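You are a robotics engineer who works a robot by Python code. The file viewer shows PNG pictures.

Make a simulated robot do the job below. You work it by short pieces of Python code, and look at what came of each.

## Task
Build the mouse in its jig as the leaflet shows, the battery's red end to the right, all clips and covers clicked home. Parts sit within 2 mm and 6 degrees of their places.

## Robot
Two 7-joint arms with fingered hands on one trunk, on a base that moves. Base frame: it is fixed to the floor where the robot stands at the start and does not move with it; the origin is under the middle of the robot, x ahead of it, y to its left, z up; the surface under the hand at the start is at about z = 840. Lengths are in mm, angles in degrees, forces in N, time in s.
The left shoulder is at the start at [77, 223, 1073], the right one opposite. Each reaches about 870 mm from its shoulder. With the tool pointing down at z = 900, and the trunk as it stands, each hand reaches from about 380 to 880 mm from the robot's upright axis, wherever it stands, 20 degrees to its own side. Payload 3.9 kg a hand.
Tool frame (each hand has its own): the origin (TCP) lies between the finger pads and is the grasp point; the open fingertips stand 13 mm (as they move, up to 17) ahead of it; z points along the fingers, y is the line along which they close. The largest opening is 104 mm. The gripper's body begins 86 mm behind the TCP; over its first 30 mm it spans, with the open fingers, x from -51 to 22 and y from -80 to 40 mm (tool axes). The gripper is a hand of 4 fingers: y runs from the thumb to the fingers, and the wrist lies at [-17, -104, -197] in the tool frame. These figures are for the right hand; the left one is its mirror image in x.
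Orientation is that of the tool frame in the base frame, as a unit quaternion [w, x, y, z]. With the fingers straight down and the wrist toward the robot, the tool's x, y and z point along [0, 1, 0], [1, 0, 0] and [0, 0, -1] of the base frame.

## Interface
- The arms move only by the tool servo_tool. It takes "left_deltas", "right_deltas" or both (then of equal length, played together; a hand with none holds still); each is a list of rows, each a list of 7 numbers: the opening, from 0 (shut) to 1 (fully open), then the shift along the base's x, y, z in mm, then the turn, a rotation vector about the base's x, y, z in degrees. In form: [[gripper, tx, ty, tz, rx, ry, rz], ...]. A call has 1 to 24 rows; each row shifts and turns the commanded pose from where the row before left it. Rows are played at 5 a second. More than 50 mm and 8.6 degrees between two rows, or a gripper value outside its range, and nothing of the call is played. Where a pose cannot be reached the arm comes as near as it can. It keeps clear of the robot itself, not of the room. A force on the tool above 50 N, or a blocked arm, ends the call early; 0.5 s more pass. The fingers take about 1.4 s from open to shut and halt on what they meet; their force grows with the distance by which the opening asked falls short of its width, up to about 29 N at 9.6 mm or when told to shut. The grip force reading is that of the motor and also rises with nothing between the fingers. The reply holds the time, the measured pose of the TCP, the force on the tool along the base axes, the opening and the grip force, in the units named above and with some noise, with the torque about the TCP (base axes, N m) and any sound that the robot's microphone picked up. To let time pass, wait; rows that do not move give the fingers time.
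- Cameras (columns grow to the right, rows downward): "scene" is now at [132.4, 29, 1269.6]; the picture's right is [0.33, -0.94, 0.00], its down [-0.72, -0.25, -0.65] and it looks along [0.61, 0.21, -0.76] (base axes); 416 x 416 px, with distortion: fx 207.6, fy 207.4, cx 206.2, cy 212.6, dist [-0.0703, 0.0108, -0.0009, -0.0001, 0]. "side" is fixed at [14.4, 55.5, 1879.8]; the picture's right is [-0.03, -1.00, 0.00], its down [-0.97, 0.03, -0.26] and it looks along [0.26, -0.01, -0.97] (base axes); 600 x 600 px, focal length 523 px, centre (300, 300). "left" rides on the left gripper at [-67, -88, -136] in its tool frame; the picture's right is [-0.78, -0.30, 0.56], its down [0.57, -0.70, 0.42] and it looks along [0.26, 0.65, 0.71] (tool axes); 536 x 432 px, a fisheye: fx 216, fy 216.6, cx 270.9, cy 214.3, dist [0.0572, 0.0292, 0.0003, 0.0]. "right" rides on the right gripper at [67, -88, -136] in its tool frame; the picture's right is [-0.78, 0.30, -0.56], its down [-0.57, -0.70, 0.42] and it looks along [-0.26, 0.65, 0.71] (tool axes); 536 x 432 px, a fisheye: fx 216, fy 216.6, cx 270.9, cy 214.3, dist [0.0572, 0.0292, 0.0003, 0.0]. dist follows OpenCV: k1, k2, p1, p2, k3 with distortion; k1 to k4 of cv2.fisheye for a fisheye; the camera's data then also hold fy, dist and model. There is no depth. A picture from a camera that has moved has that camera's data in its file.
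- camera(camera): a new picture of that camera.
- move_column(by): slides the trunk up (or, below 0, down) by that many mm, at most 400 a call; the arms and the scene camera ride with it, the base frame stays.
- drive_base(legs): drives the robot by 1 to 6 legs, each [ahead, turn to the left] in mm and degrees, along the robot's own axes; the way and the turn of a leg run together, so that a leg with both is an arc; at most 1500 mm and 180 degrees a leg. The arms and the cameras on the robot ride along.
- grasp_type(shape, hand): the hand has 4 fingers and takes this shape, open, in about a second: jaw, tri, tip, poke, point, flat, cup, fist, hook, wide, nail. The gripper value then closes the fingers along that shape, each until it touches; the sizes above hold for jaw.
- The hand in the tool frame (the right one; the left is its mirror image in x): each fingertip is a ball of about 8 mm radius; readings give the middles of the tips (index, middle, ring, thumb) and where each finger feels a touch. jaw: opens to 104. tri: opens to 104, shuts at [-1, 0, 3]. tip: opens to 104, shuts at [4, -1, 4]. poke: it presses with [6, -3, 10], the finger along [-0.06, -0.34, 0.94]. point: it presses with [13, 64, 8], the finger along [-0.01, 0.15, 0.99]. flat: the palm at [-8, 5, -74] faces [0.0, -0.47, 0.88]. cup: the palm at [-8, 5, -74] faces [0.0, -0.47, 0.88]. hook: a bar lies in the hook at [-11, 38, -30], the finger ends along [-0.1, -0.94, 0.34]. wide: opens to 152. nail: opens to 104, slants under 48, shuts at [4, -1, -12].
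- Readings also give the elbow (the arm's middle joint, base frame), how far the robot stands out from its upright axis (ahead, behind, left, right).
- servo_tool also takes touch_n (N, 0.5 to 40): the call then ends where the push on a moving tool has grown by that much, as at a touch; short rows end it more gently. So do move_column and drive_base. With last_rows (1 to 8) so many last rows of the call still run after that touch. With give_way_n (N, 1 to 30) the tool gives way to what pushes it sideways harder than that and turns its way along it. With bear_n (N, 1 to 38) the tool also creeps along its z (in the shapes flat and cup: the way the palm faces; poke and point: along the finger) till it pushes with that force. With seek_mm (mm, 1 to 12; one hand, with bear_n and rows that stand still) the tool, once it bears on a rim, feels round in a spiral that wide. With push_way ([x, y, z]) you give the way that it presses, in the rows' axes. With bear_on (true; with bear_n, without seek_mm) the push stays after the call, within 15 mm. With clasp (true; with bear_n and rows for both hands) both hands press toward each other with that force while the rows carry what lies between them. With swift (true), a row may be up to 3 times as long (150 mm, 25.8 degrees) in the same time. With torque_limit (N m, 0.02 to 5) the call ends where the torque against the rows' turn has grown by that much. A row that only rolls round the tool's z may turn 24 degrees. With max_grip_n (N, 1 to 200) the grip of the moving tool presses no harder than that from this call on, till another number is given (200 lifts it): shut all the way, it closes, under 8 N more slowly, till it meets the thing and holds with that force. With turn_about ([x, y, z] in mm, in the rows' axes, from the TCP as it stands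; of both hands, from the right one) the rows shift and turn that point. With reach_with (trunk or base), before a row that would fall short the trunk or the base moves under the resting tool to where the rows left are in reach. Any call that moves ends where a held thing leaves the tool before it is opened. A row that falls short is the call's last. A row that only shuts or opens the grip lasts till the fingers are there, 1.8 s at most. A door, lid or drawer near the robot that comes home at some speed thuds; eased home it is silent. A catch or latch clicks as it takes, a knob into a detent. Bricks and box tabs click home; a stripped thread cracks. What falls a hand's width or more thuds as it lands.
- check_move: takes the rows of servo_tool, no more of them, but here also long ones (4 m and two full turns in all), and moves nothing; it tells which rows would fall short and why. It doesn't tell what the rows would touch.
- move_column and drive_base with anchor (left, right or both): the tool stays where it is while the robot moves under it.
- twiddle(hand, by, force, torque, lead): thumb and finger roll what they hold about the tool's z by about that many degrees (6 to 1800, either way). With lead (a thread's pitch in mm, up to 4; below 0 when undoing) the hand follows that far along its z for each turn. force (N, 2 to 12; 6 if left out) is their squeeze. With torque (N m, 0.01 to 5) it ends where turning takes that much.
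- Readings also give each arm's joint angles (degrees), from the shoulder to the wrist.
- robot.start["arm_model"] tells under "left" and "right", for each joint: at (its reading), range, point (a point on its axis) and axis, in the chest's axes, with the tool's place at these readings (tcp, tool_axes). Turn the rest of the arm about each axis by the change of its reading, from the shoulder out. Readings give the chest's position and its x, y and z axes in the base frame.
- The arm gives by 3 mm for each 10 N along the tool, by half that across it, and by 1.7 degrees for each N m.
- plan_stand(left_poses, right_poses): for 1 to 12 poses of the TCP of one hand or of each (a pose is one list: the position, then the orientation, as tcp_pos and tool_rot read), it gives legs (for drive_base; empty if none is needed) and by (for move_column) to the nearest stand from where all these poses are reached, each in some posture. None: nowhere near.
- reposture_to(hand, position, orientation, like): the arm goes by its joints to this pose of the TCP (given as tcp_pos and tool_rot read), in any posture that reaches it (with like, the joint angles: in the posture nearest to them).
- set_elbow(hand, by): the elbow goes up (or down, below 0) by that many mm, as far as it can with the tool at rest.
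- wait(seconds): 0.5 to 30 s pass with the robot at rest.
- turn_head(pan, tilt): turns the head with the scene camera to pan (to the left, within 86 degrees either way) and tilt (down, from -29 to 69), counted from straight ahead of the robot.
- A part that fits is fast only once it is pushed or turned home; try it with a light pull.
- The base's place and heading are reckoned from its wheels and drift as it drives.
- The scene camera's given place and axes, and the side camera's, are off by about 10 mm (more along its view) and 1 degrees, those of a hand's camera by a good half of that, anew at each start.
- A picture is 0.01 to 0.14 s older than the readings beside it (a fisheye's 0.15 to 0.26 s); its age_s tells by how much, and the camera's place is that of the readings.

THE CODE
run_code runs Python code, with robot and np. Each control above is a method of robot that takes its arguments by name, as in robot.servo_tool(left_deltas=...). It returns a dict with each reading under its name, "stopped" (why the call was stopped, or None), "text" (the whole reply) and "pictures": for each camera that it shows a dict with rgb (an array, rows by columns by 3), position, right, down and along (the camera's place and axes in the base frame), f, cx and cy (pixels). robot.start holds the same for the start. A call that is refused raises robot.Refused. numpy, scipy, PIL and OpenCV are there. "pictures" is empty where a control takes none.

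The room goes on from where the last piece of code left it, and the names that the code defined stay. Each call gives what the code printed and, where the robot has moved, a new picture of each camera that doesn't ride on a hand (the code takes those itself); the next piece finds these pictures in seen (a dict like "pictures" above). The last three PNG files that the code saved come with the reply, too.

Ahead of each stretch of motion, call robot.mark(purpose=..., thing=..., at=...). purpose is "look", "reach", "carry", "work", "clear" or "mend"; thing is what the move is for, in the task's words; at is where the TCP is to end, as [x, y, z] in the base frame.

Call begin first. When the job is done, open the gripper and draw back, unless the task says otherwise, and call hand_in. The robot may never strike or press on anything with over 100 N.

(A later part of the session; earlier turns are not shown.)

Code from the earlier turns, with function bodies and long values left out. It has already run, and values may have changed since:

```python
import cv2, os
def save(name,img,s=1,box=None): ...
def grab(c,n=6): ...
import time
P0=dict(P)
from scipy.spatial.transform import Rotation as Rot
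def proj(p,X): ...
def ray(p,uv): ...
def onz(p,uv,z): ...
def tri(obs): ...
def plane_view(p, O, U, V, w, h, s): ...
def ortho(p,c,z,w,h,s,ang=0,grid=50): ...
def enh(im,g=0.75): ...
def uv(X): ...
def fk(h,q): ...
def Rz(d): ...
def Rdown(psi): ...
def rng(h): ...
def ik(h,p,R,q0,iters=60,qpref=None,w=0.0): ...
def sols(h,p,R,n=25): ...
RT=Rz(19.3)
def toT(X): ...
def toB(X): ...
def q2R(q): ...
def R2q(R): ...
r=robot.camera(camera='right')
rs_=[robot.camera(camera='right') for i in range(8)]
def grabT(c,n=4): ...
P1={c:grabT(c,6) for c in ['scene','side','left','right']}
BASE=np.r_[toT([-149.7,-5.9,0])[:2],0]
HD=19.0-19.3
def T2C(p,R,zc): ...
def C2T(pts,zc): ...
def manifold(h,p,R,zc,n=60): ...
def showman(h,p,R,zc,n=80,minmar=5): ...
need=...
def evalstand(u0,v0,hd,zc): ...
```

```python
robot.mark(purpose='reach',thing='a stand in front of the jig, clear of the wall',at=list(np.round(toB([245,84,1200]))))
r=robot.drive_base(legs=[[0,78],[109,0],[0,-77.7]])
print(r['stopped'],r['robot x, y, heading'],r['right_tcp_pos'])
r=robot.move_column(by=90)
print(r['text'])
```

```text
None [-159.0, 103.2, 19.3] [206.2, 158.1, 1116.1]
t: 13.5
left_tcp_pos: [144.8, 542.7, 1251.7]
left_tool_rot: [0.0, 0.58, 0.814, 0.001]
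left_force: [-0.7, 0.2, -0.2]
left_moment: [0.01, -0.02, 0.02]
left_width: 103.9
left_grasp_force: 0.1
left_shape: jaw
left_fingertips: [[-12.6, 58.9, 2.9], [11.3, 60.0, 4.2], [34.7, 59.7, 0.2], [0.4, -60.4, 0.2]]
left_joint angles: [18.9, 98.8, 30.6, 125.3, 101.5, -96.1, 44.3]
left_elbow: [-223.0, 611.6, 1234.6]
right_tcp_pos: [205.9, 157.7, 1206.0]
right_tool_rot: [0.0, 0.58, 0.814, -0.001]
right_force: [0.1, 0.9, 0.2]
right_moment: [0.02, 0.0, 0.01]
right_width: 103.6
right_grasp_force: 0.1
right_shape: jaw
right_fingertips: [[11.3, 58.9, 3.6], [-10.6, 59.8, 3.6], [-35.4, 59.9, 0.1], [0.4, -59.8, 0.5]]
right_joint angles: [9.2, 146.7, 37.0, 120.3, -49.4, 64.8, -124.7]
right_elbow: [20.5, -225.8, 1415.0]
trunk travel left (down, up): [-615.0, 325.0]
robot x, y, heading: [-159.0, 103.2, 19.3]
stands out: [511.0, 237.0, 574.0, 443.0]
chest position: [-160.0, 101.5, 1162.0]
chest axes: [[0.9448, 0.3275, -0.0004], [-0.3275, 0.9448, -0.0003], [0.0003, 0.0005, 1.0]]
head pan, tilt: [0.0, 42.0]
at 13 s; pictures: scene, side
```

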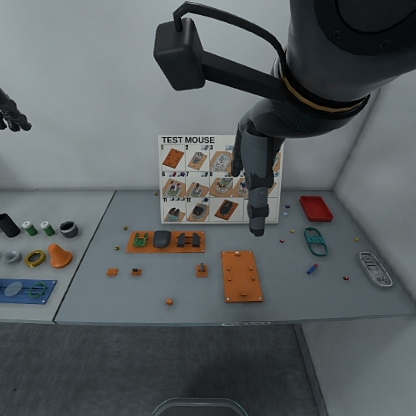

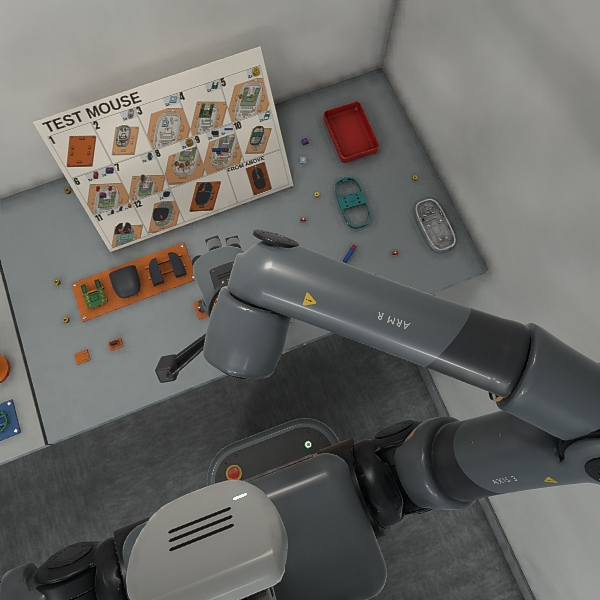

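```python
BASE=np.r_[toT([-159.0,103.2,0])[:2],0]; HD=0.0; print(BASE)
P2={c:grabT(c,4) for c in ['scene','side','left','right']}
zc=1162
for nm,p,ps in [('shell',(350,-375,855),-90),('pre',(380,-280,950),-50),('mid',(420,-170,930),0),('jig',(343,37,860),90),('jig0',(343,37,860),0),('lens',(598,-170,850),-20),('lens70',(598,-170,850),70)]:
    print(zc,nm); showman('right',p,Rdown(ps),zc,100)
```

```text
[-115.95526597  149.95204664    0.        ]
1162 shell
   mar 29 [ 46  98 -75 115  55 -80 132] elb [  28 -353 1206] minv -353 maxv -156
   mar 30 [ 24  94 -49 114  52 -85 129] elb [  16 -358 1175] minv -358 maxv -158
   mar 13 [   2   68  -14  110   31 -102  111] elb [ -11 -337 1046] minv -337 maxv -153
   mar  7 [   5   37    3  104    0 -108   85] elb [   7 -247  935] minv -303 maxv -125
   mar 11 [  12   16   17  100  -24 -104   66] elb [  44 -160  899] minv -303 maxv -97
   mar 21 [ 24  -2  36  97 -46 -93  50] elb [ 97 -68 906] minv -303 maxv -67
   mar  8 [ 41 -15  59  96 -63 -78  40] elb [149   1 952] minv -303 maxv 0
   mar 12 [  99   -7  135   95 -113  -31   38] elb [ 246   36 1177] minv -303 maxv 36
   mar  9 [ 107   90 -138   94 -108   66  -61] elb [  80 -321 1276] minv -336 maxv -142
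   mar 41 [  79   96 -104   96 -115   74  -65] elb [  55 -341 1239] minv -351 maxv -150
   mar 36 [  53   97  -73   97 -118   79  -67] elb [  41 -350 1212] minv -358 maxv -155
   mar 31 [  31   93  -46   96 -123   84  -70] elb [  28 -355 1183] minv -362 maxv -158
   mar 23 [  11   83  -17   96 -133   92  -77] elb [   9 -357 1127] minv -364 maxv -159
   mar 10 [   3   62    6   99 -154  103  -92] elb [  -6 -330 1032] minv -344 maxv -150
   mar  6 [  10   18   33  109  158  105 -131] elb [  33 -175  901] minv -303 maxv -99
   mar 15 [  27   -8   54  114  132   90 -153] elb [103 -45 911] minv -303 maxv -45
1162 pre
   mar 12 [ 77 109 -96 132  51 -69 104] elb [  -5 -348 1255] minv -347 maxv -151
   mar 13 [ 39 108 -56 131  53 -70 103] elb [  -7 -350 1247] minv -350 maxv -154
   mar 15 [  7 102 -21 129  52 -74 100] elb [ -12 -357 1218] minv -356 maxv -157
   mar 12 [-20 135  -4 128  64 -48 115] elb [  21 -284 1349] minv -283 maxv -134
   mar 17 [  2  65  -3 126  31 -98  78] elb [ -10 -334 1038] minv -333 maxv -151
   mar 16 [-21 130  -2 128  62 -53 112] elb [  14 -301 1331] minv -300 maxv -140
   mar 13 [   3   56   -1  125   25 -102   71] elb [  -3 -313 1004] minv -313 maxv -145
   mar  7 [   9   32    6  122    4 -108   50] elb [  31 -225  926] minv -236 maxv -118
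   mar  9 [  18    8   17  118  -20 -106   27] elb [  78 -113  900] minv -236 maxv -83
   mar 18 [-42 115  24 126  57 -65 105] elb [  -4 -337 1272] minv -336 maxv -150
   mar 14 [  25   -4   25  116  -31 -101   16] elb [103 -55 910] minv -236 maxv -54
   mar 18 [-46 115  28 126  57 -65 105] elb [  -4 -338 1270] minv -337 maxv -151
   mar 14 [ 29  -9  30 116 -36 -98  11] elb [116 -27 921] minv -236 maxv -27
   mar 31 [  60  107  -67  113 -115   69  -97] elb [   4 -348 1252] minv -347 maxv -153
   mar 32 [  36  105  -41  112 -115   70  -98] elb [   2 -351 1241] minv -350 maxv -155
   mar 33 [  11   99  -13  111 -119   76 -101] elb [  -4 -358 1207] minv -357 maxv -158
   mar 10 [-25 137   4 107 -95  46 -91] elb [  34 -275 1352] minv -280 maxv -132
1162 mid
   mar 14 [  93  102 -115  130   49  -39   69] elb [  29 -342 1258] minv -342 maxv -149
   mar 14 [ 72 102 -92 130  51 -41  67] elb [  25 -347 1243] minv -347 maxv -152
   mar 14 [ 43 100 -60 130  53 -45  63] elb [  20 -353 1219] minv -352 maxv -156
   mar 15 [ 22  95 -36 129  53 -51  58] elb [  14 -358 1185] minv -357 maxv -158
   mar 17 [  7  72 -12 127  47 -69  44] elb [   6 -344 1069] minv -344 maxv -155
   mar 19 [  8  42  -2 125  33 -88  26] elb [  21 -265  953] minv -264 maxv -131
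   mar  6 [-33 141   3 123  42 -15  99] elb [  57 -264 1351] minv -263 maxv -128
   mar 18 [ 11  23   5 123  21 -97  11] elb [  43 -183  907] minv -186 maxv -105
   mar  8 [-34 139   5 124  45 -17  94] elb [  54 -272 1345] minv -271 maxv -131
   mar 16 [ 13  15   7 122  15 -99   5] elb [  54 -148  898] minv -186 maxv -95
   mar 15 [-39 132  13 124  52 -24  83] elb [  44 -295 1322] minv -295 maxv -138
   mar 13 [  21   -4   18  120   -2 -102  -13] elb [ 87 -52 902] minv -186 maxv -51
   mar  6 [-60 123  39 123  55 -33  72] elb [  29 -324 1279] minv -323 maxv -146
   mar  6 [121 -17 135 111 -61 -62 -80] elb [ 197  109 1254] minv -186 maxv 108
   mar 31 [ 101   99 -115  111 -102   36 -141] elb [  42 -336 1269] minv -336 maxv -147
   mar 29 [  61  100  -71  111 -103   42 -143] elb [  33 -347 1234] minv -347 maxv -153
   mar 22 [  15   85  -15  109 -112   58 -150] elb [  18 -357 1140] minv -356 maxv -159
   mar  8 [   8   57    6  110 -128   78 -164] elb [  18 -314 1012] minv -314 maxv -145
1162 jig
   mar  6 [ 114   62 -130  116  158  -24  -76] elb [ 182 -224 1314] minv -223 maxv -34
   mar 21 [ 73  76 -85 123 110 -40 -43] elb [ 141 -306 1196] minv -305 maxv -34
   mar 21 [ 43  70 -52 123  96 -56 -38] elb [ 113 -315 1105] minv -315 maxv -34
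   mar 22 [ 24  52 -30 122  83 -76 -38] elb [  85 -283 1005] minv -283 maxv -34
   mar 19 [ 15  30 -16 121  68 -96 -43] elb [  63 -203  924] minv -203 maxv -34
   mar 11 [ 104   68 -136  110  -14   27   80] elb [ 171 -260 1274] minv -260 maxv -34
   mar 37 [  84   74 -110  106  -41   35  101] elb [ 155 -292 1218] minv -292 maxv -34
   mar 41 [ 60  73 -79 103 -60  47 113] elb [ 137 -309 1154] minv -309 maxv -34
   mar 43 [ 39  65 -50 101 -77  60 120] elb [ 115 -306 1079] minv -306 maxv -34
1162 jig0
   mar  6 [ 37  64 -67 138  19 -81  85] elb [ 108 -304 1062] minv -303 maxv 20
   mar  9 [ 13  41 -45 135   7 -90  61] elb [  43 -244  943] minv -244 maxv 20
   mar 13 [  2  19 -35 131  -7 -93  39] elb [  -9 -151  884] minv -150 maxv 20
   mar 17 [  86   69  -96  127 -134   63  -88] elb [ 176 -272 1226] minv -272 maxv 20
   mar 16 [  53   68  -62  128 -139   74 -104] elb [ 140 -302 1125] minv -302 maxv 20
   mar 14 [  24   53  -32  128 -150   86 -125] elb [  84 -284 1006] minv -284 maxv 20
1162 lens
   mar 22 [  93   59 -125   84   60  -34   92] elb [ 206 -236 1230] minv -235 maxv -121
   mar 61 [ 63  62 -79  83  48 -53  74] elb [ 176 -273 1132] minv -273 maxv -136
   mar 53 [ 48  54 -54  81  39 -62  63] elb [ 163 -264 1070] minv -263 maxv -134
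   mar 44 [ 37  38 -28  77  23 -71  47] elb [ 154 -216  997] minv -216 maxv -120
   mar 31 [ 38   8   8  71  -8 -74  21] elb [164 -93 954] minv -161 maxv -78
   mar 16 [ 46  -7  32  68 -27 -69   6] elb [181 -22 976] minv -161 maxv -21
   mar  6 [ 63 -17  65  66 -47 -59  -7] elb [ 205   35 1033] minv -161 maxv 34
   mar  9 [ 93 -14 119  63 -78 -40 -20] elb [ 236   54 1143] minv -161 maxv 53
   mar  6 [ 101   51 -141   63  -72   24 -128] elb [ 225 -197 1253] minv -208 maxv -107
   mar 38 [  86   59 -109   63  -97   37 -126] elb [ 206 -241 1209] minv -243 maxv -124
   mar 40 [  65   60  -70   64 -118   51 -132] elb [ 185 -265 1140] minv -265 maxv -134
   mar 34 [  53   56  -48   65 -130   58 -138] elb [ 174 -264 1094] minv -264 maxv -134
   mar 15 [  41   43  -19   67 -149   67 -149] elb [ 161 -238 1028] minv -243 maxv -125
   mar  5 [ 45  -7  48  78 157  70 167] elb [175 -32 966] minv -161 maxv -32
   mar  5 [102  -9 142  84 120  32 121] elb [ 240   51 1185] minv -161 maxv 51
1162 lens70
at 13 s; pictures: none, as the robot has not moved
```

```python
import pickle
def orth(M):
    U,S,Vt=np.linalg.svd(M); return U@Vt
# nominal mounts: columns = camera right, down, along in the tool frame
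MR={'right':orth(np.array([[-0.7758,0.2961,-0.5571],[-0.5726,-0.7011,0.4247],[-0.265,0.6486,0.7135]]).T),
    'left':orth(np.array([[-0.7758,-0.2961,0.5571],[0.5726,-0.7011,0.4247],[0.265,0.6486,0.7135]]).T)}
MP={'right':np.array([67.,-88,-136]),'left':np.array([-67.,-88,-136])}
def camR(p): return np.array([p['right'],p['down'],p['along']]).T
def tool_from_cam(p):
    h=p['cam']; R=camR(p)@MR[h].T; return p['position']-R@MP[h],R
LAST=dict(r); GRIP={'left':1.0,'right':1.0}; LOG=[]
def rd(h,r=None):
    r=r or LAST; return toT(r[h+'_tcp_pos']), RT.T@q2R(r[h+'_tool_rot'])
def yawof(R): return np.degrees(np.arctan2(R[1,1],R[0,1]))
def tiltof(R): return np.round(np.degrees(np.arcsin(R[:2,2])),2)
for h in ['left','right']:
    print(h,rd(h)[0],tool_from_cam(P2[h])[0],yawof(rd(h)[1]),yawof(tool_from_cam(P2[h])[1]),tiltof(tool_from_cam(P2[h])[1]))
def pose(h):
    p=grabT(h,1); return tool_from_cam(p)
def report(r,hs):
    global LAST
    LAST=r
    for h in hs:
        p,R=rd(h,r); pc,Rc=pose(h); LOG.append((h,p,R,pc,Rc))
        print('%s t=%.1f p=%s cam-p=%s yaw %.1f tilt %s F=%s M=%s w=%.1f gf=%.1f'%(h,r['t'],np.round(p,1),np.round(pc,1),yawof(Rc),tiltof(Rc),np.round(toT(r[h+'_force']),1),np.round(toT(r[h+'_moment']),2),r[h+'_width'],r[h+'_grasp_force']),'q',np.round(r[h+'_joint angles']).astype(int),'elb',np.round(toT(r[h+'_elbow'])).astype(int),'chest z',r['chest position'][2])
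    known=('t:','left_','right_','trunk travel','robot x','stands out','chest','head pan')
    for l in r['text'].split('\n'):
        if not l.startswith(known) or 'touch' in l or 'mean' in l: print('  >>',l)
    if r['stopped']: print('  STOPPED:',r['stopped'])
def mark(purpose,thing,at): robot.mark(purpose=purpose,thing=thing,at=[float(x) for x in np.round(toB(at),1)])
def repost(h,p,R,like=None):
    kw={} if like is None else {'like':[float(x) for x in like]}
    r=robot.reposture_to(hand=h,position=[float(x) for x in toB(p)],orientation=[float(x) for x in R2q(RT@R)],**kw)
    report(r,[h]); return r
mark('reach','bottom shell',[390,-250,1000])
r=repost('right',[390,-250,1000],Rdown(-45),like=[25,100,-42,128,50,-68,98])
V={}
V['r1']=grabT('right',4)
save('a.png',enh(V['r1']['rgb']),2)
```

```text
left [ 316.03253871  464.34229236 1251.7       ] [ 316.3378494   463.55351198 1253.20596076] -0.24213286030965933 -0.2452559736088441 [-0.04 -0.03]
right [ 246.45073566   80.78449661 1206.        ] [ 245.21550022   82.83759094 1206.89072332] -0.24213286030965933 -0.13133104098114895 [-0.1   0.04]
right t=18.1 p=[ 391.  -250.2  999. ] cam-p=[ 390.  -246.4 1000.7] yaw -44.8 tilt [0.03 0.08] F=[-0.3 -0.4  0. ] M=[ 0.02 -0.01 -0.01] w=103.6 gf=0.1 q [ 28 105 -33 132  60 -76  95] elb [  -5 -351 1237] chest z 1162.4
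at 18 s; pictures: scene, side, a.png
```

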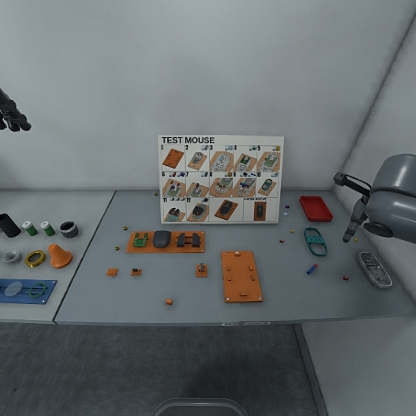

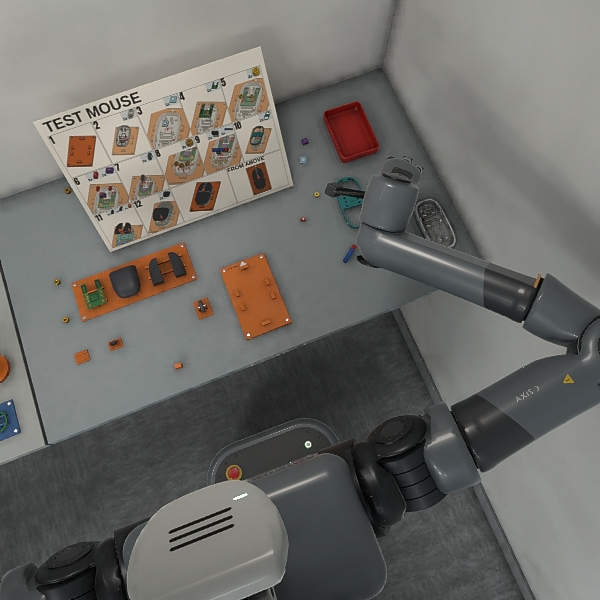

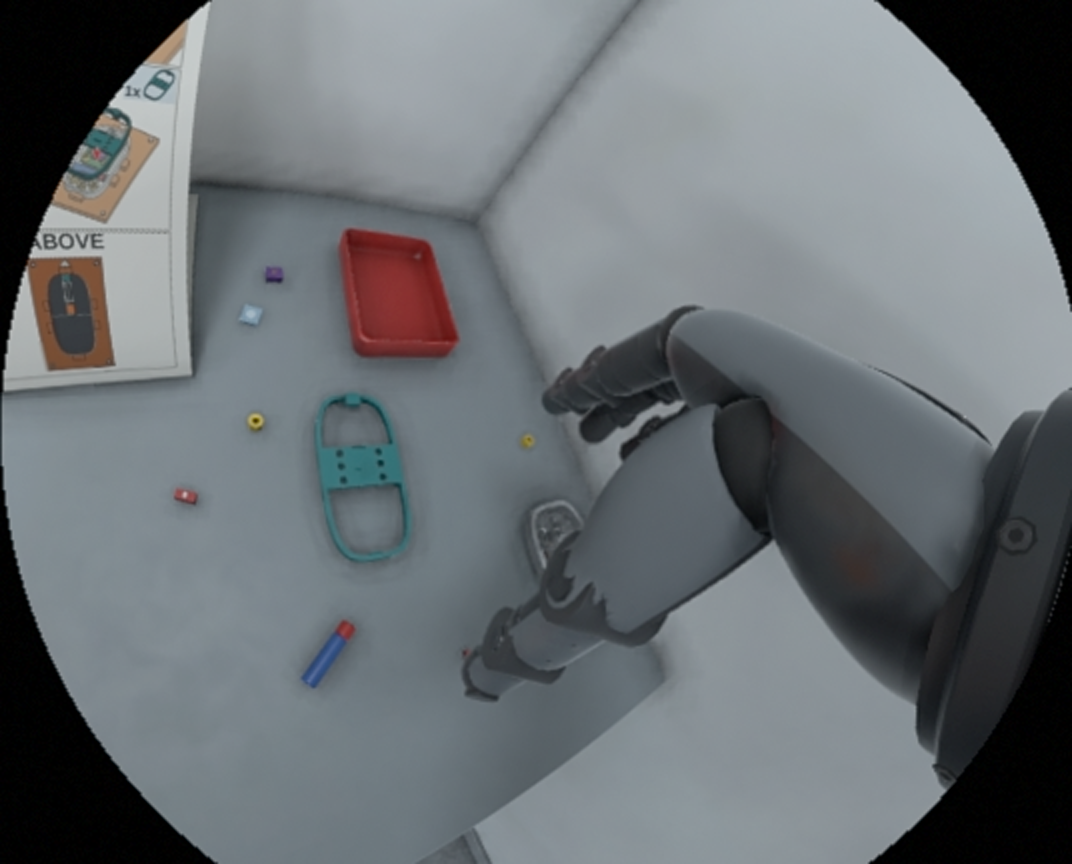

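```python
for i in range(4):
    r=robot.wait(seconds=0.5); report(r,['right','left'])
    print(r['right_joint angles'],r['chest position'],r['robot x, y, heading'])
```

```text
right t=18.6 p=[ 390.9 -250.2  999.1] cam-p=[ 390.  -246.5 1000.8] yaw -44.8 tilt [0.02 0.07] F=[ 0.9  0.  -0.8] M=[0.01 0.02 0.01] w=103.6 gf=0.1 q [ 28 105 -33 132  60 -76  95] elb [  -5 -351 1237] chest z 1162.4
left t=18.6 p=[ 315.6  464.4 1252.2] cam-p=[ 315.9  463.7 1253.7] yaw -0.2 tilt [-0.02 -0.01] F=[0.4 0.6 0. ] M=[-0.02 -0.02  0.02] w=103.9 gf=0.0 q [ 19  99  31 125 101 -96  44] elb [  -8  651 1235] chest z 1162.4
  >> left_mean force: [0.08, 0.58, 0.23]
  >> right_mean force: [-0.04, 0.09, -0.08]
[28.1, 104.6, -33.1, 131.5, 59.8, -76.5, 95.1] [-160.2, 101.1, 1162.4] [-159.0, 103.2, 19.3]
right t=19.1 p=[ 390.9 -250.3  999.1] cam-p=[ 390.  -246.5 1000.8] yaw -44.8 tilt [0.03 0.06] F=[ 1.3 -0.  -0.3] M=[-0.03 -0.01 -0.02] w=103.6 gf=0.1 q [ 28 105 -33 132  60 -76  95] elb [  -5 -351 1237] chest z 1162.4
left t=19.1 p=[ 315.6  464.3 1252.2] cam-p=[ 315.9  463.7 1253.6] yaw -0.2 tilt [-0.03 -0.01] F=[-0.2  0.1  0.3] M=[ 0.05  0.   -0.01] w=103.9 gf=0.0 q [ 19  99  31 125 101 -96  44] elb [  -8  651 1235] chest z 1162.4
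  >> left_mean force: [0.08, 0.0, 0.16]
  >> right_mean force: [-0.01, -0.14, -0.11]
[28.1, 104.6, -33.1, 131.5, 59.8, -76.5, 95.1] [-160.2, 101.1, 1162.4] [-159.0, 103.2, 19.3]
right t=19.6 p=[ 390.9 -250.3  999.1] cam-p=[ 390.  -246.6 1000.8] yaw -44.8 tilt [0.02 0.06] F=[ 0.1 -0.1 -0.4] M=[ 0.02  0.02 -0.04] w=103.6 gf=0.1 q [ 28 105 -33 132  60 -76  95] elb [  -5 -351 1237] chest z 1162.4
left t=19.6 p=[ 315.7  464.3 1252.2] cam-p=[ 315.9  463.6 1253.6] yaw -0.2 tilt [-0.02 -0.01] F=[-0.6 -0.4  0. ] M=[ 0.01 -0.   -0.04] w=103.9 gf=0.0 q [ 19  99  31 125 101 -96  44] elb [  -8  651 1235] chest z 1162.4
  >> left_mean force: [-0.12, -0.32, -0.2]
  >> right_mean force: [0.08, -0.07, 0.09]
[28.1, 104.6, -33.1, 131.5, 59.8, -76.5, 95.1] [-160.1, 101.1, 1162.4] [-159.0, 103.2, 19.3]
right t=20.2 p=[ 390.9 -250.3  999.1] cam-p=[ 390.1 -246.6 1000.8] yaw -44.8 tilt [0.02 0.06] F=[-0.2 -0.3 -0.1] M=[0.   0.   0.02] w=103.6 gf=0.1 q [ 28 105 -33 132  60 -76  95] elb [  -5 -351 1237] chest z 1162.4
left t=20.2 p=[ 315.7  464.3 1252.2] cam-p=[ 315.9  463.6 1253.6] yaw -0.2 tilt [-0.02 -0.01] F=[-0.1  0.4 -0.8] M=[-0.01 -0.01  0.01] w=103.9 gf=0.1 q [ 19  99  31 125 101 -96  44] elb [  -8  651 1235] chest z 1162.4
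  >> left_mean force: [0.08, 0.12, 0.12]
  >> right_mean force: [-0.01, -0.41, 0.33]
[28.1, 104.6, -33.1, 131.5, 59.8, -76.5, 95.1] [-160.1, 101.1, 1162.4] [-159.0, 103.2, 19.3]
at 20 s; pictures: scene, side
```

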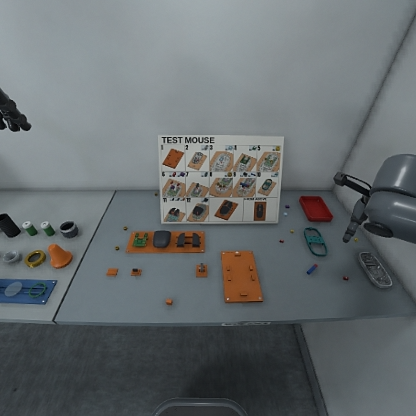

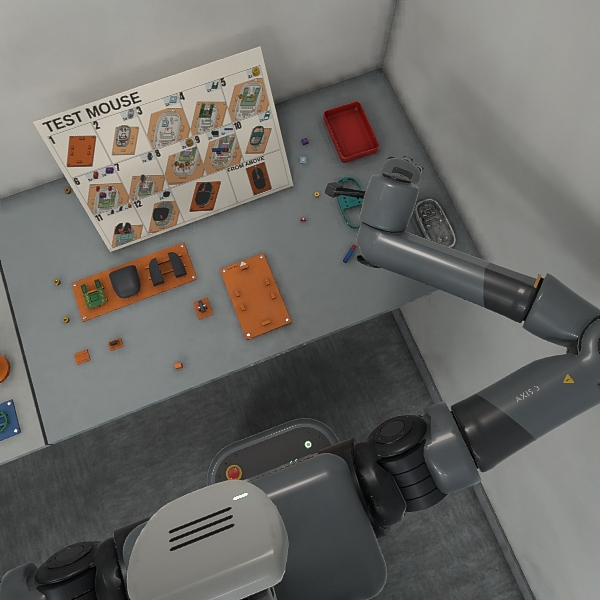

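```python
p=V['r1']
print('table edge',onz(p,(478/2,222/2),840),onz(p,(665/2,680/2),840))
print('floor',onz(p,(478/2,830/2),0),onz(p,(492/2,862/2),0),onz(p,(463/2,840/2),0),onz(p,(473/2,862/2),0))
# vertical corner of the walls: plane through the camera
d1=ray(p,(640/2,2/2))[0]; d2=ray(p,(492/2,200/2))[0]
print('corner dirs',d1[:2]/d1[0],d2[:2]/d2[0],p['position'])
for q,nm,pts in [(P2['scene'],'scene',[(415,22),(345,165)]),(P1['scene'],'scene1',[(345,85),(320,150)]),(P2['side'],'side',[(398,2),(385,55)])]:
    for t in pts:
        d=ray(q,t)[0]; print(nm,q['position'],d[:2]/d[0])
save('a.png',enh(ortho(p,(470,-270),840,420,520,2.2)))
save('b.png',enh(ortho(P2['scene'],(470,-270),840,420,520,2.2)))
```

```text
table edge [ 774.474518   -426.08732277  840.        ] [ 220.17431993 -439.90516682  840.        ]
floor [-260.89094745 -471.43454256    0.        ] [-363.82405325 -471.2877396     0.        ] [-262.9065226 -424.8751496    0.       ] [-332.5666218 -425.4696239    0.       ]
corner dirs [ 1.         -0.72625732] [ 1.         -0.72166344] [ 374.75875052 -137.06614793 1136.8       ]
scene [  27.01076772  148.83705327 1371.6       ] [ 1.         -0.78975327]
scene [  27.01076772  148.83705327 1371.6       ] [ 1.         -0.77203033]
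scene1 [   1.87623552   42.57240585 1281.6       ] [ 1.         -0.60586987]
scene1 [   1.87623552   42.57240585 1281.6       ] [ 1.         -0.59816181]
side [  31.9342825    47.62154556 1879.8       ] [ 1.         -0.67543651]
side [  31.9342825    47.62154556 1879.8       ] [ 1.         -0.67114412]
at 20 s; pictures: a.png, b.png
```

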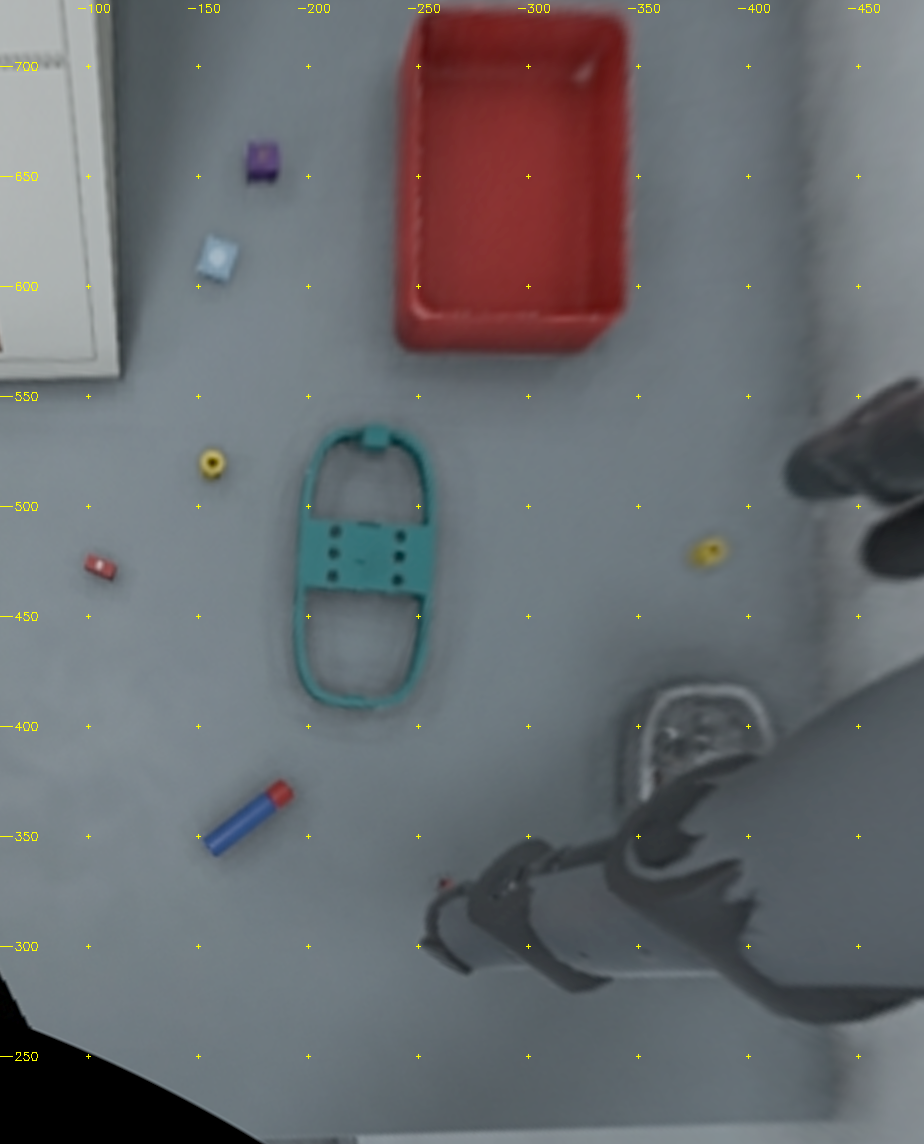

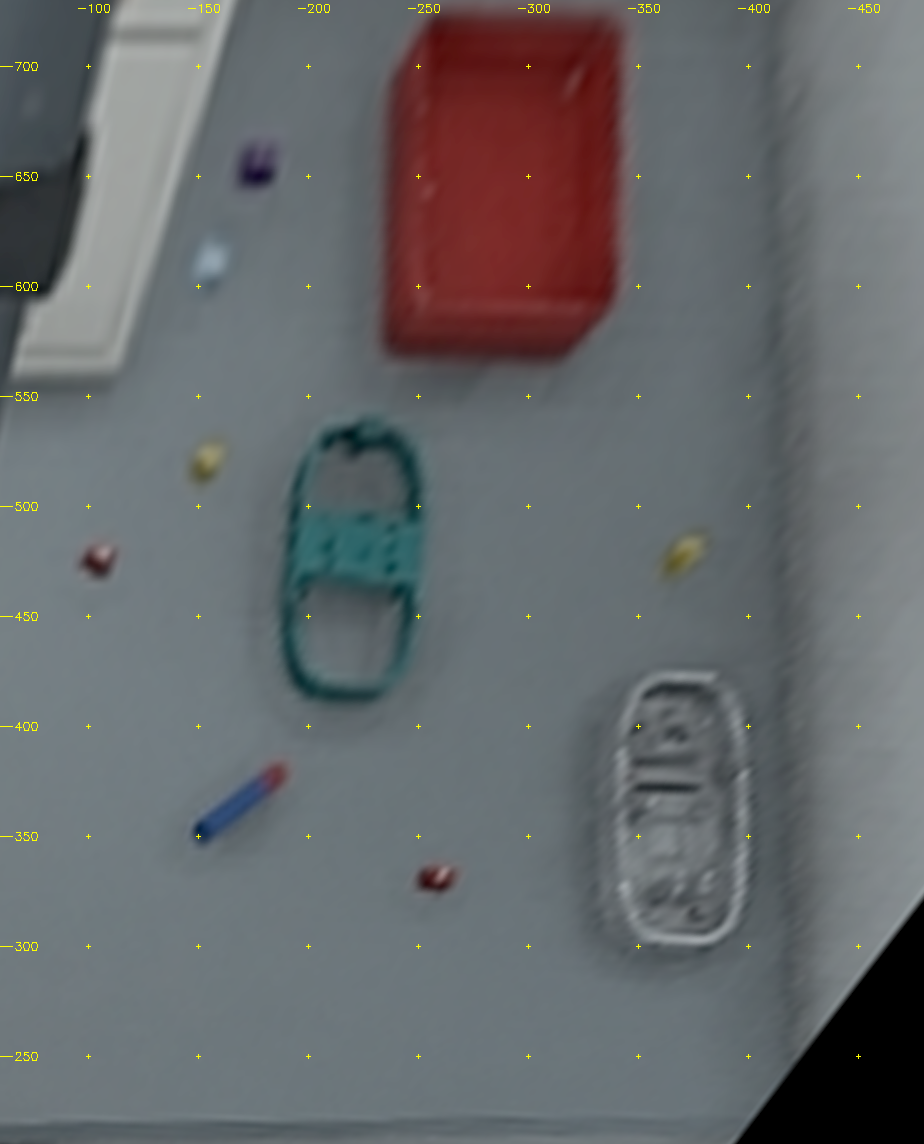

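```python
print(LAST['stands out'], toT(LAST['right_elbow']))
p=V['r1']
save('a.png',enh(p['rgb']),8,(200,385,300,432))
save('b.png',enh(ortho(P2['scene'],(0,-400),0,300,400,2)))
save('c.png',enh(P0['side']['rgb']),6,(360,230,540,370))
```

```text
[573.0, 237.0, 574.0, 578.0] [  -5.46464434 -351.44471494 1237.2       ]
at 20 s; pictures: a.png, b.png, c.png
```

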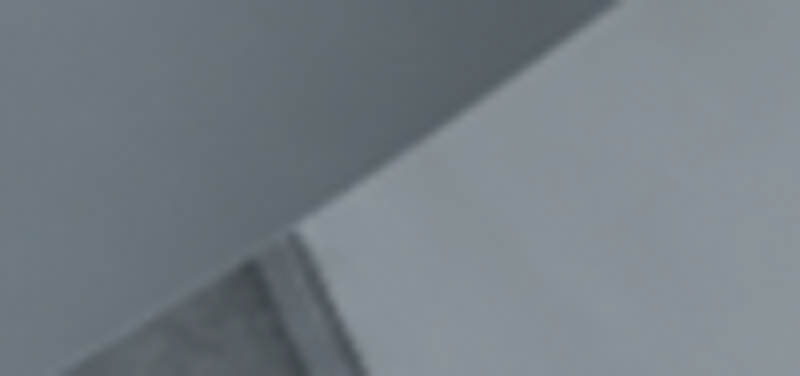

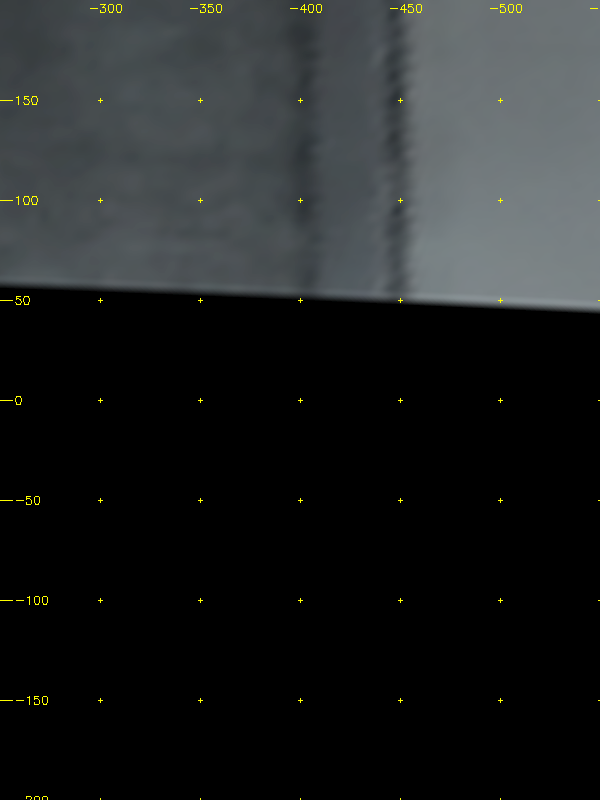

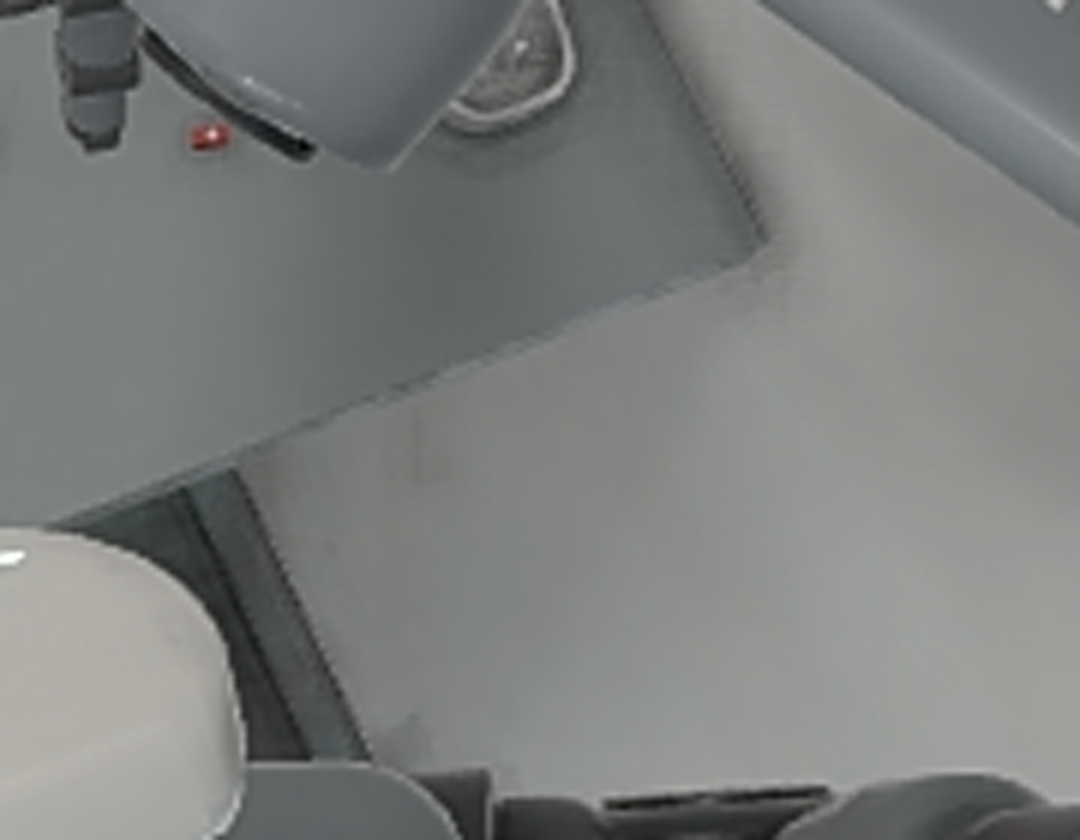

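```python
def toTp(p,c):
    p=dict(p)
    for k in ['position','right','down','along']: p[k]=toT(p[k])
    M=orth(np.array([p['right'],p['down'],p['along']])); p['right'],p['down'],p['along']=M; p['cam']=c
    return p
VIEWS={}
for c in P0: VIEWS['0'+c]=dict(toTp(P0[c],c),ep=0)
for c in ['scene','left','right']:
    VIEWS['1'+c]=dict(P1[c],ep=1); VIEWS['2'+c]=dict(P2[c],ep=2)
VIEWS['0side']['rgb']=P1['side']['rgb']
VIEWS['r1']=dict(V['r1'],ep=2)
LO=np.array([630.,97,972]); LU=np.array([0,-1.,0]); LV=np.array([141,0,264.]); LV/=np.linalg.norm(LV)
ims=[]
for k,p in VIEWS.items():
    im=plane_view(p,LO,LU,LV,480,360,0.8).copy(); cv2.putText(im,k,(5,15),0,.5,(255,0,0),1); ims.append(im)
ims.append(ims[0]*0)
save('a.png',enh(np.vstack([np.hstack(ims[i*4:i*4+4]) for i in range(3)])))
ims=[]
for k,p in VIEWS.items():
    im=ortho(p,(385,170),845,480,360,0.8,grid=0).copy(); cv2.putText(im,k,(5,15),0,.5,(255,0,0),1); ims.append(im)
ims.append(ims[0]*0)
save('b.png',enh(np.vstack([np.hstack(ims[i*4:i*4+4]) for i in range(3)])))
```

```text
at 20 s; pictures: a.png, b.png
```

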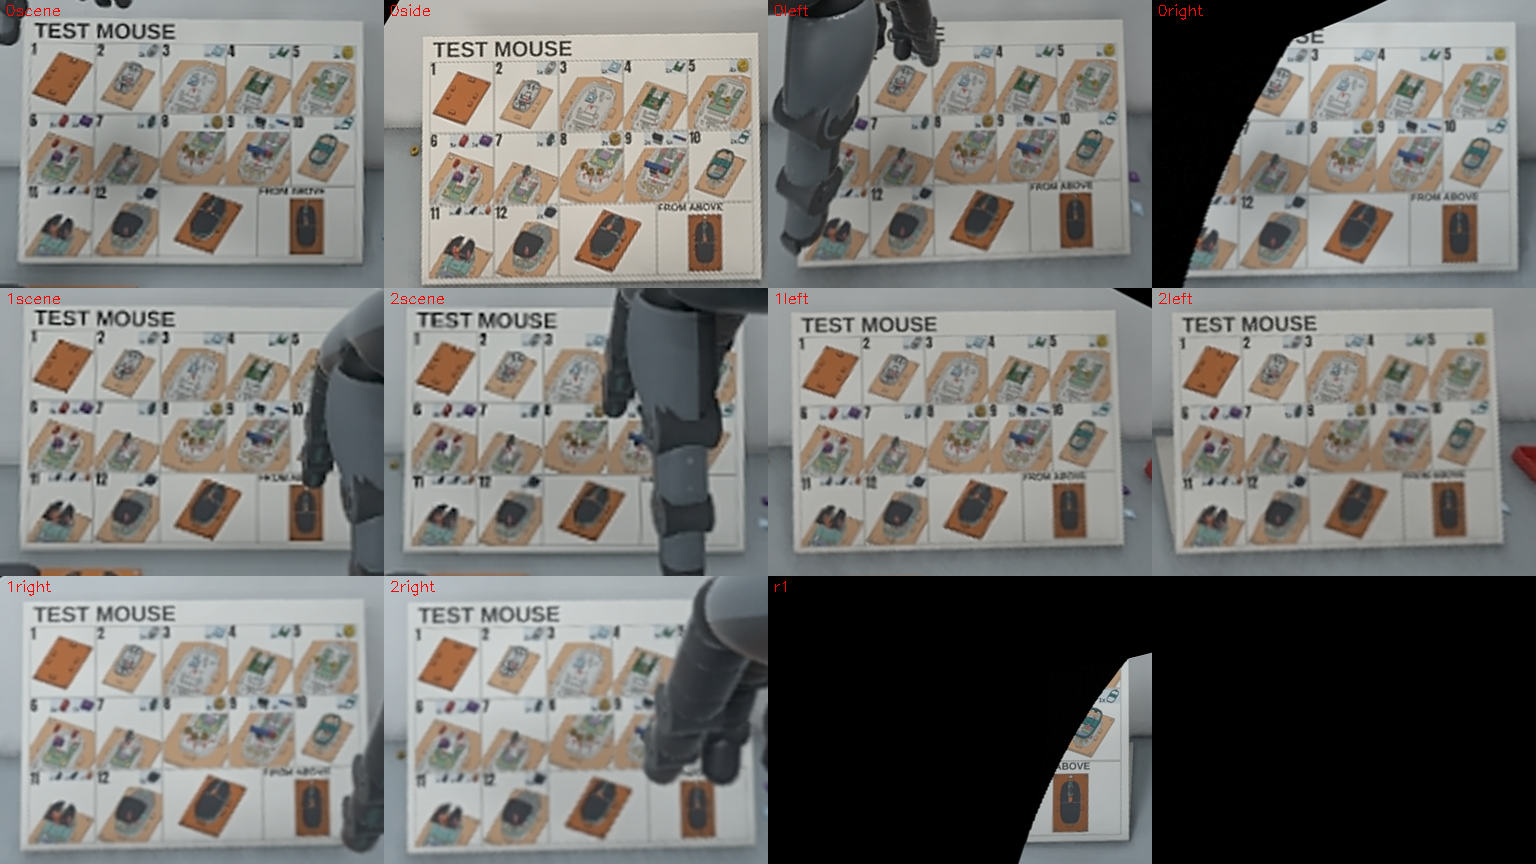

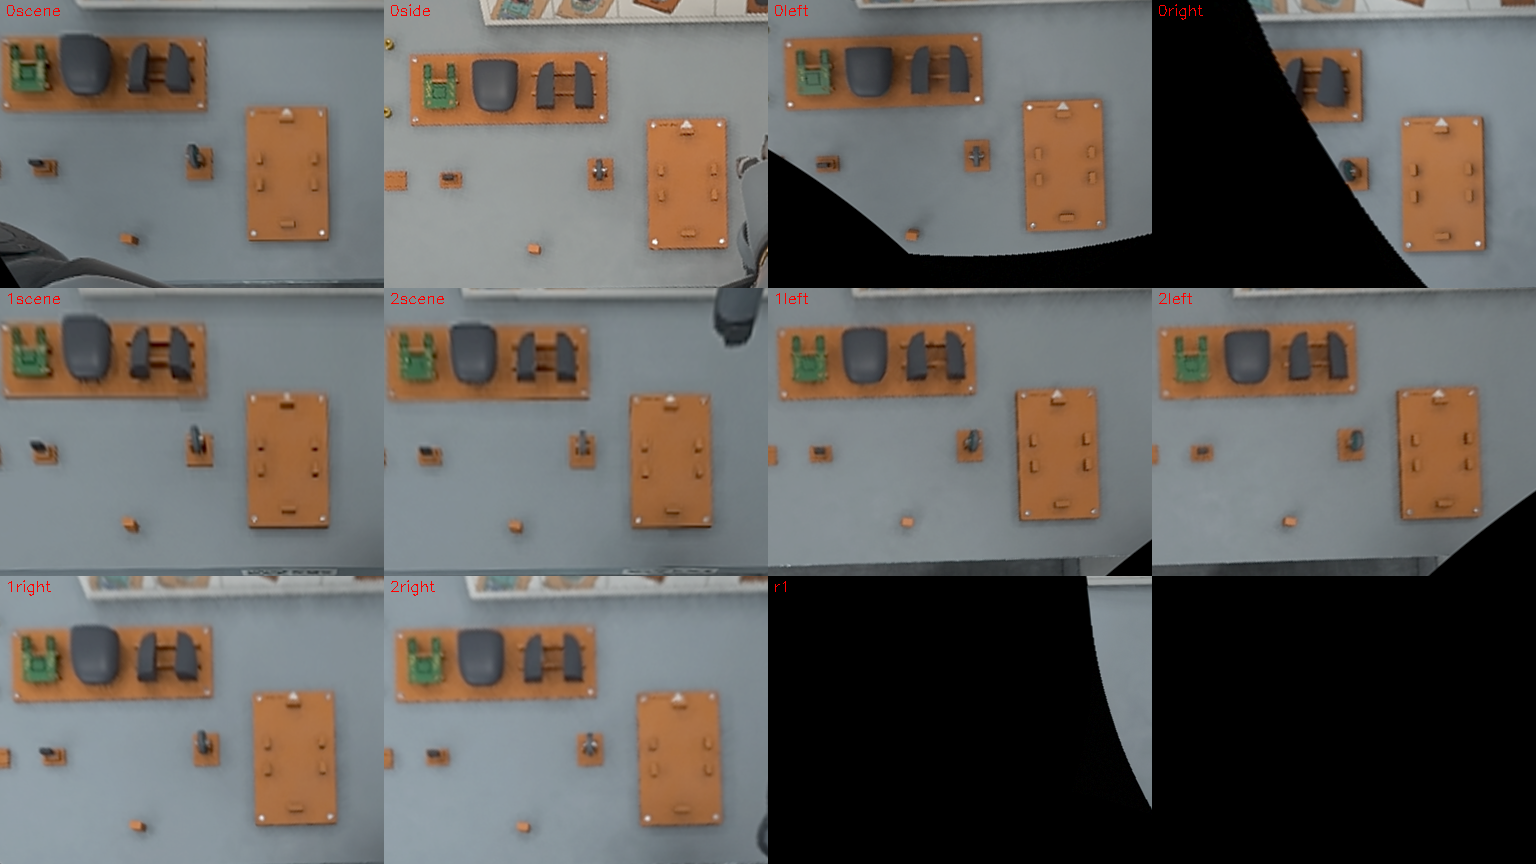

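```python
from scipy.sparse import lil_matrix
CAMS=['scene','side','left','right']
MOUNT={c:np.zeros(6) for c in CAMS}     # camera-frame shift (mm), rotvec (deg)
EPO={0:np.zeros(3),1:np.zeros(3),2:np.zeros(3)}; CUR=2
def corrected(p,mount=None,epo=None,dv=None):
    mount=MOUNT[p['cam']] if mount is None else mount
    epo=EPO[p.get('ep',CUR)] if epo is None else epo
    dv=p.get('dv',np.zeros(6)) if dv is None else dv
    R=camR(p); t=p['position']+R@mount[:3]; R=R@Rot.from_rotvec(np.radians(mount[3:])).as_matrix()
    t=t+dv[:3]; R=Rot.from_rotvec(np.radians(dv[3:])).as_matrix()@R
    Re=Rz(epo[2]); t=Re@t+[epo[0],epo[1],0]; R=Re@R
    q=dict(p); q['position']=t; q['right'],q['down'],q['along']=R.T
    return q
def bp(im,s1,s2):
    im=im.astype(np.float32); return cv2.GaussianBlur(im,(0,0),s1)-cv2.GaussianBlur(im,(0,0),s2)
def match(pr,pt,X,U,W,size,search,s=1.5):
    a=plane_view(pr,X,U,W,size+2*search,size+2*search,s); b=plane_view(pt,X,U,W,size+2*search,size+2*search,s)
    m=int(round(search*s))
    if (a[m:-m,m:-m].max(2)<4).mean()>0.01: return None
    a=bp(a,1.0*s,6*s)[m:-m,m:-m]; bb=bp(b,1.0*s,6*s)
    c=cv2.matchTemplate(bb,a,cv2.TM_CCOEFF_NORMED); _,v,_,(x,y)=cv2.minMaxLoc(c)
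    if x in (0,c.shape[1]-1) or y in (0,c.shape[0]-1): return None
    if (b[y:y+a.shape[0],x:x+a.shape[1]].max(2)<4).mean()>0.01: return None
    dx=.5*(c[y,x-1]-c[y,x+1])/(c[y,x-1]-2*c[y,x]+c[y,x+1]); dy=.5*(c[y-1,x]-c[y+1,x])/(c[y-1,x]-2*c[y,x]+c[y+1,x])
    return v, np.asarray(X)+np.asarray(U)*(x+dx-m)/s-np.asarray(W)*(y+dy-m)/s
TU=np.array([0,-1.,0]); TV=np.array([1.,0,0])
LM={}
def addlm(name,ref,X,U,W,size,thr=0.8):
    LM[name]=dict(ref=ref,X=np.array(X,float),U=U,W=W,size=size,thr=thr,obs={ref:proj(corrected(VIEWS[ref]),X)},X0=np.array(X,float))
for i,a in enumerate(np.arange(-185,186,41)):
    for j,b in enumerate(np.arange(-120,121,40)):
        if b>100 and a>-20: continue
        addlm('L%d_%d'%(i,j),'1right',LO+LU*a+LV*b,LU,LV,44)
pr=corrected(VIEWS['1right'])
def px2T(x,y): return [385+180-(y-576)/.8,170+240-x/.8,845]
for n,(x,y) in dict(jFL=(259,698),jFR=(329,697),jNL=(260,819),jNR=(331,818),jT=(293,698),rFR=(206,633),rNR=(207,692),rFL=(18,634),rNL=(19,694)).items():
    addlm(n,'1right',px2T(x,y),TU,TV,22,0.85)
for n,X,sz in [('lens',(613,-158,843),24),('chip',(657,-179,844),24),('clipA',(519,-156,845),20),('swA',(473,-105,844),22),('frplate',(477,-226,846),50),('clipB',(478,-378,844),20),('batt',(368,-184,845),26)]:
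    addlm(n,'r1',X,TU,TV,sz,0.7)
def rematch(search,views=None,names=None):
    C={k:corrected(p) for k,p in VIEWS.items()}
    for n,l in LM.items():
        if names is not None and n not in names: continue
        # landmark on the ref ray nearest to its estimate
        pr=C[l['ref']]; d=ray(pr,l['obs'][l['ref']])[0]; X=pr['position']+d*((l['X']-pr['position'])@d)
        for k in (views or VIEWS):
            if k==l['ref']: continue
            if l.get('gone') is not None and k not in l['gone']: continue
            l['obs'].pop(k,None)
            dd=X-C[k]['position']
            if dd@C[k]['along']<0.3*np.linalg.norm(dd): continue
            m=match(pr,C[k],X,l['U'],l['W'],l['size'],search)
            if m is not None and m[0]>l['thr']: l['obs'][k]=proj(C[k],m[1])
def BA(verbose=True,sp=1.2,sr=0.1):
    vk=list(VIEWS); ln=[n for n in LM if len(LM[n]['obs'])>=2]; ek=[e for e in EPO if e!=CUR]
    x0=np.r_[np.concatenate([MOUNT[c] for c in CAMS]),np.concatenate([EPO[e] for e in ek]),np.concatenate([VIEWS[k].get('dv',np.zeros(6)) for k in vk]),np.concatenate([LM[n]['X'] for n in ln])]
    o1=24; o2=o1+3*len(ek); o3=o2+6*len(vk)
    per={k:([i for i,n in enumerate(ln) if k in LM[n]['obs']]) for k in vk}
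    ob={k:np.array([LM[ln[i]]['obs'][k] for i in per[k]]).reshape(-1,2) for k in vk}
    wt={k:np.array([1/LM[ln[i]].get('sig',0.25 if ln[i][0]=='L' else 0.4) for i in per[k]])[:,None] for k in vk}
    pri=np.r_[[8]*3,[1]*3,[8]*3,[1]*3,[4]*3,[.6]*3,[4]*3,[.6]*3,np.tile([6,6,.5],len(ek)),np.tile([sp]*3+[sr]*3,len(vk))]
    X0=np.concatenate([LM[n]['X0'] for n in ln])
    def res(x,split=False):
        out=[]; X=x[o3:].reshape(-1,3)
        for j,k in enumerate(vk):
            p=VIEWS[k]; ci=CAMS.index(p['cam']); e=p['ep']
            ep=np.zeros(3) if e==CUR else x[o1+3*ek.index(e):o1+3*ek.index(e)+3]
            q=corrected(p,x[6*ci:6*ci+6],ep,x[o2+6*j:o2+6*j+6])
            out.append(((proj(q,X[per[k]])-ob[k])*(1 if split else wt[k])).ravel() if per[k] else np.zeros(0))
        if split: return out
        out=np.concatenate(out); out=np.sign(out)*np.sqrt(2*4*(np.sqrt(1+out**2/4)-1))
        return np.r_[out,x[:o3]/pri,(x[o3:]-X0)/100]
    nr=sum(2*len(per[k]) for k in vk); S=lil_matrix((nr+len(x0),len(x0)),dtype=int); r0=0
    for j,k in enumerate(vk):
        p=VIEWS[k]; ci=CAMS.index(p['cam']); n=2*len(per[k])
        S[r0:r0+n,6*ci:6*ci+6]=1; S[r0:r0+n,o2+6*j:o2+6*j+6]=1
        if p['ep']!=CUR: S[r0:r0+n,o1+3*ek.index(p['ep']):o1+3*ek.index(p['ep'])+3]=1
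        for a,i in enumerate(per[k]): S[r0+2*a:r0+2*a+2,o3+3*i:o3+3*i+3]=1
        r0+=n
    for i in range(len(x0)): S[nr+i,i]=1
    from scipy.optimize._numdiff import approx_derivative, group_columns
    S=S.tocsr(); grp=group_columns(S); x=x0.copy()
    for it in range(12):
        f=res(x); J=approx_derivative(res,x,method='2-point',abs_step=1e-4,sparsity=(S,grp),f0=f)
        H=(J.T@J).toarray(); dx=-np.linalg.solve(H,J.T@f); x=x+dx
        if np.abs(dx).max()<0.02: break
    sd=np.sqrt(np.diag(np.linalg.inv(H)))
    for i,c in enumerate(CAMS): MOUNT[c]=x[6*i:6*i+6]
    for i,e in enumerate(ek): EPO[e]=x[o1+3*i:o1+3*i+3]
    for j,k in enumerate(vk): VIEWS[k]['dv']=x[o2+6*j:o2+6*j+6]
    for i,n in enumerate(ln): LM[n]['X']=x[o3+3*i:o3+3*i+3]; LM[n]['sd']=sd[o3+3*i:o3+3*i+3]
    if verbose:
        for k,o in zip(vk,res(x,True)): print(k,len(o)//2,'rms %.2f'%(np.sqrt(np.mean(o**2)) if len(o) else 0),np.round(VIEWS[k]['dv'],2))
        for i,c in enumerate(CAMS): print(c,np.round(MOUNT[c],2),'sd',np.round(sd[6*i:6*i+6],2))
        print(EPO)
        for n in ln:
            if n[0]!='L': print(n,np.round(LM[n]['X'],1),len(LM[n]['obs']))
np.set_printoptions(suppress=True,linewidth=200)
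t0=time.time()
rematch(24); BA(False); rematch(6); BA(); print(time.time()-t0)
```

```text
0scene 75 rms 0.06 [ 0.   -0.63  0.16 -0.03 -0.02 -0.01]
0side 73 rms 0.07 [-0.03  0.22  0.25 -0.   -0.    0.  ]
0left 54 rms 0.08 [-0.55  0.07  0.23 -0.03  0.05 -0.02]
0right 53 rms 0.18 [ 0.69  0.34 -0.33 -0.01 -0.02  0.01]
1scene 62 rms 0.07 [-0.01  0.18  0.01  0.    0.02  0.01]
2scene 51 rms 0.08 [ 0.08  0.32 -0.2   0.01  0.    0.01]
1left 67 rms 0.06 [-0.29  0.27 -0.21  0.04  0.01  0.01]
2left 66 rms 0.05 [ 0.04 -0.31  0.41  0.   -0.05 -0.01]
1right 72 rms 0.11 [ 0.33 -0.48  0.02  0.05 -0.02 -0.02]
2right 61 rms 0.11 [ 0.12  0.   -0.25 -0.04 -0.   -0.02]
r1 8 rms 0.11 [-0.38  0.07 -0.13  0.02  0.02  0.03]
scene [ 5.71 -0.53  2.6  -0.37  0.45 -1.02] sd [2.21 2.76 2.28 0.22 0.2  0.22]
side [ -8.56   1.84 -12.11   0.44  -0.    -0.3 ] sd [3.5  3.71 3.66 0.21 0.21 0.27]
left [ 1.32  3.13 -9.58  0.29  0.62  0.2 ] sd [2.66 2.55 2.58 0.22 0.19 0.21]
right [-0.82 -0.96 10.7   0.36  0.42  0.15] sd [2.18 2.18 2.29 0.18 0.17 0.24]
{0: array([ 2.47491866, -0.08524692,  0.19457574]), 1: array([ 0.75701695, -0.89258956,  0.15880238]), 2: array([0., 0., 0.])}
jFL [421.1  83.1 845.9] 7
jFR [422.1  -2.9 845.9] 8
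jNL [270.9  81.3 846.7] 7
jNR [272.3  -5.8 846.9] 10
jT [419.2  41.  847.4] 9
rFR [506.2 149.7 840.9] 7
rNR [432.3 148.4 840.8] 7
rFL [496.6 377.5 849.4] 2
rNL [429.1 383.  840.4] 5
lens [ 612.4 -166.1  843.3] 8
chip [ 657.6 -186.8  842.8] 6
clipA [ 520.2 -163.9  845.9] 5
swA [ 475.9 -114.4  843.3] 5
frplate [ 478.6 -231.6  848.7] 6
clipB [ 480.8 -381.8  844.4] 3
batt [ 373.4 -191.4  846.5] 7
10.715984582901001
at 20 s; pictures: none, as the robot has not moved
```

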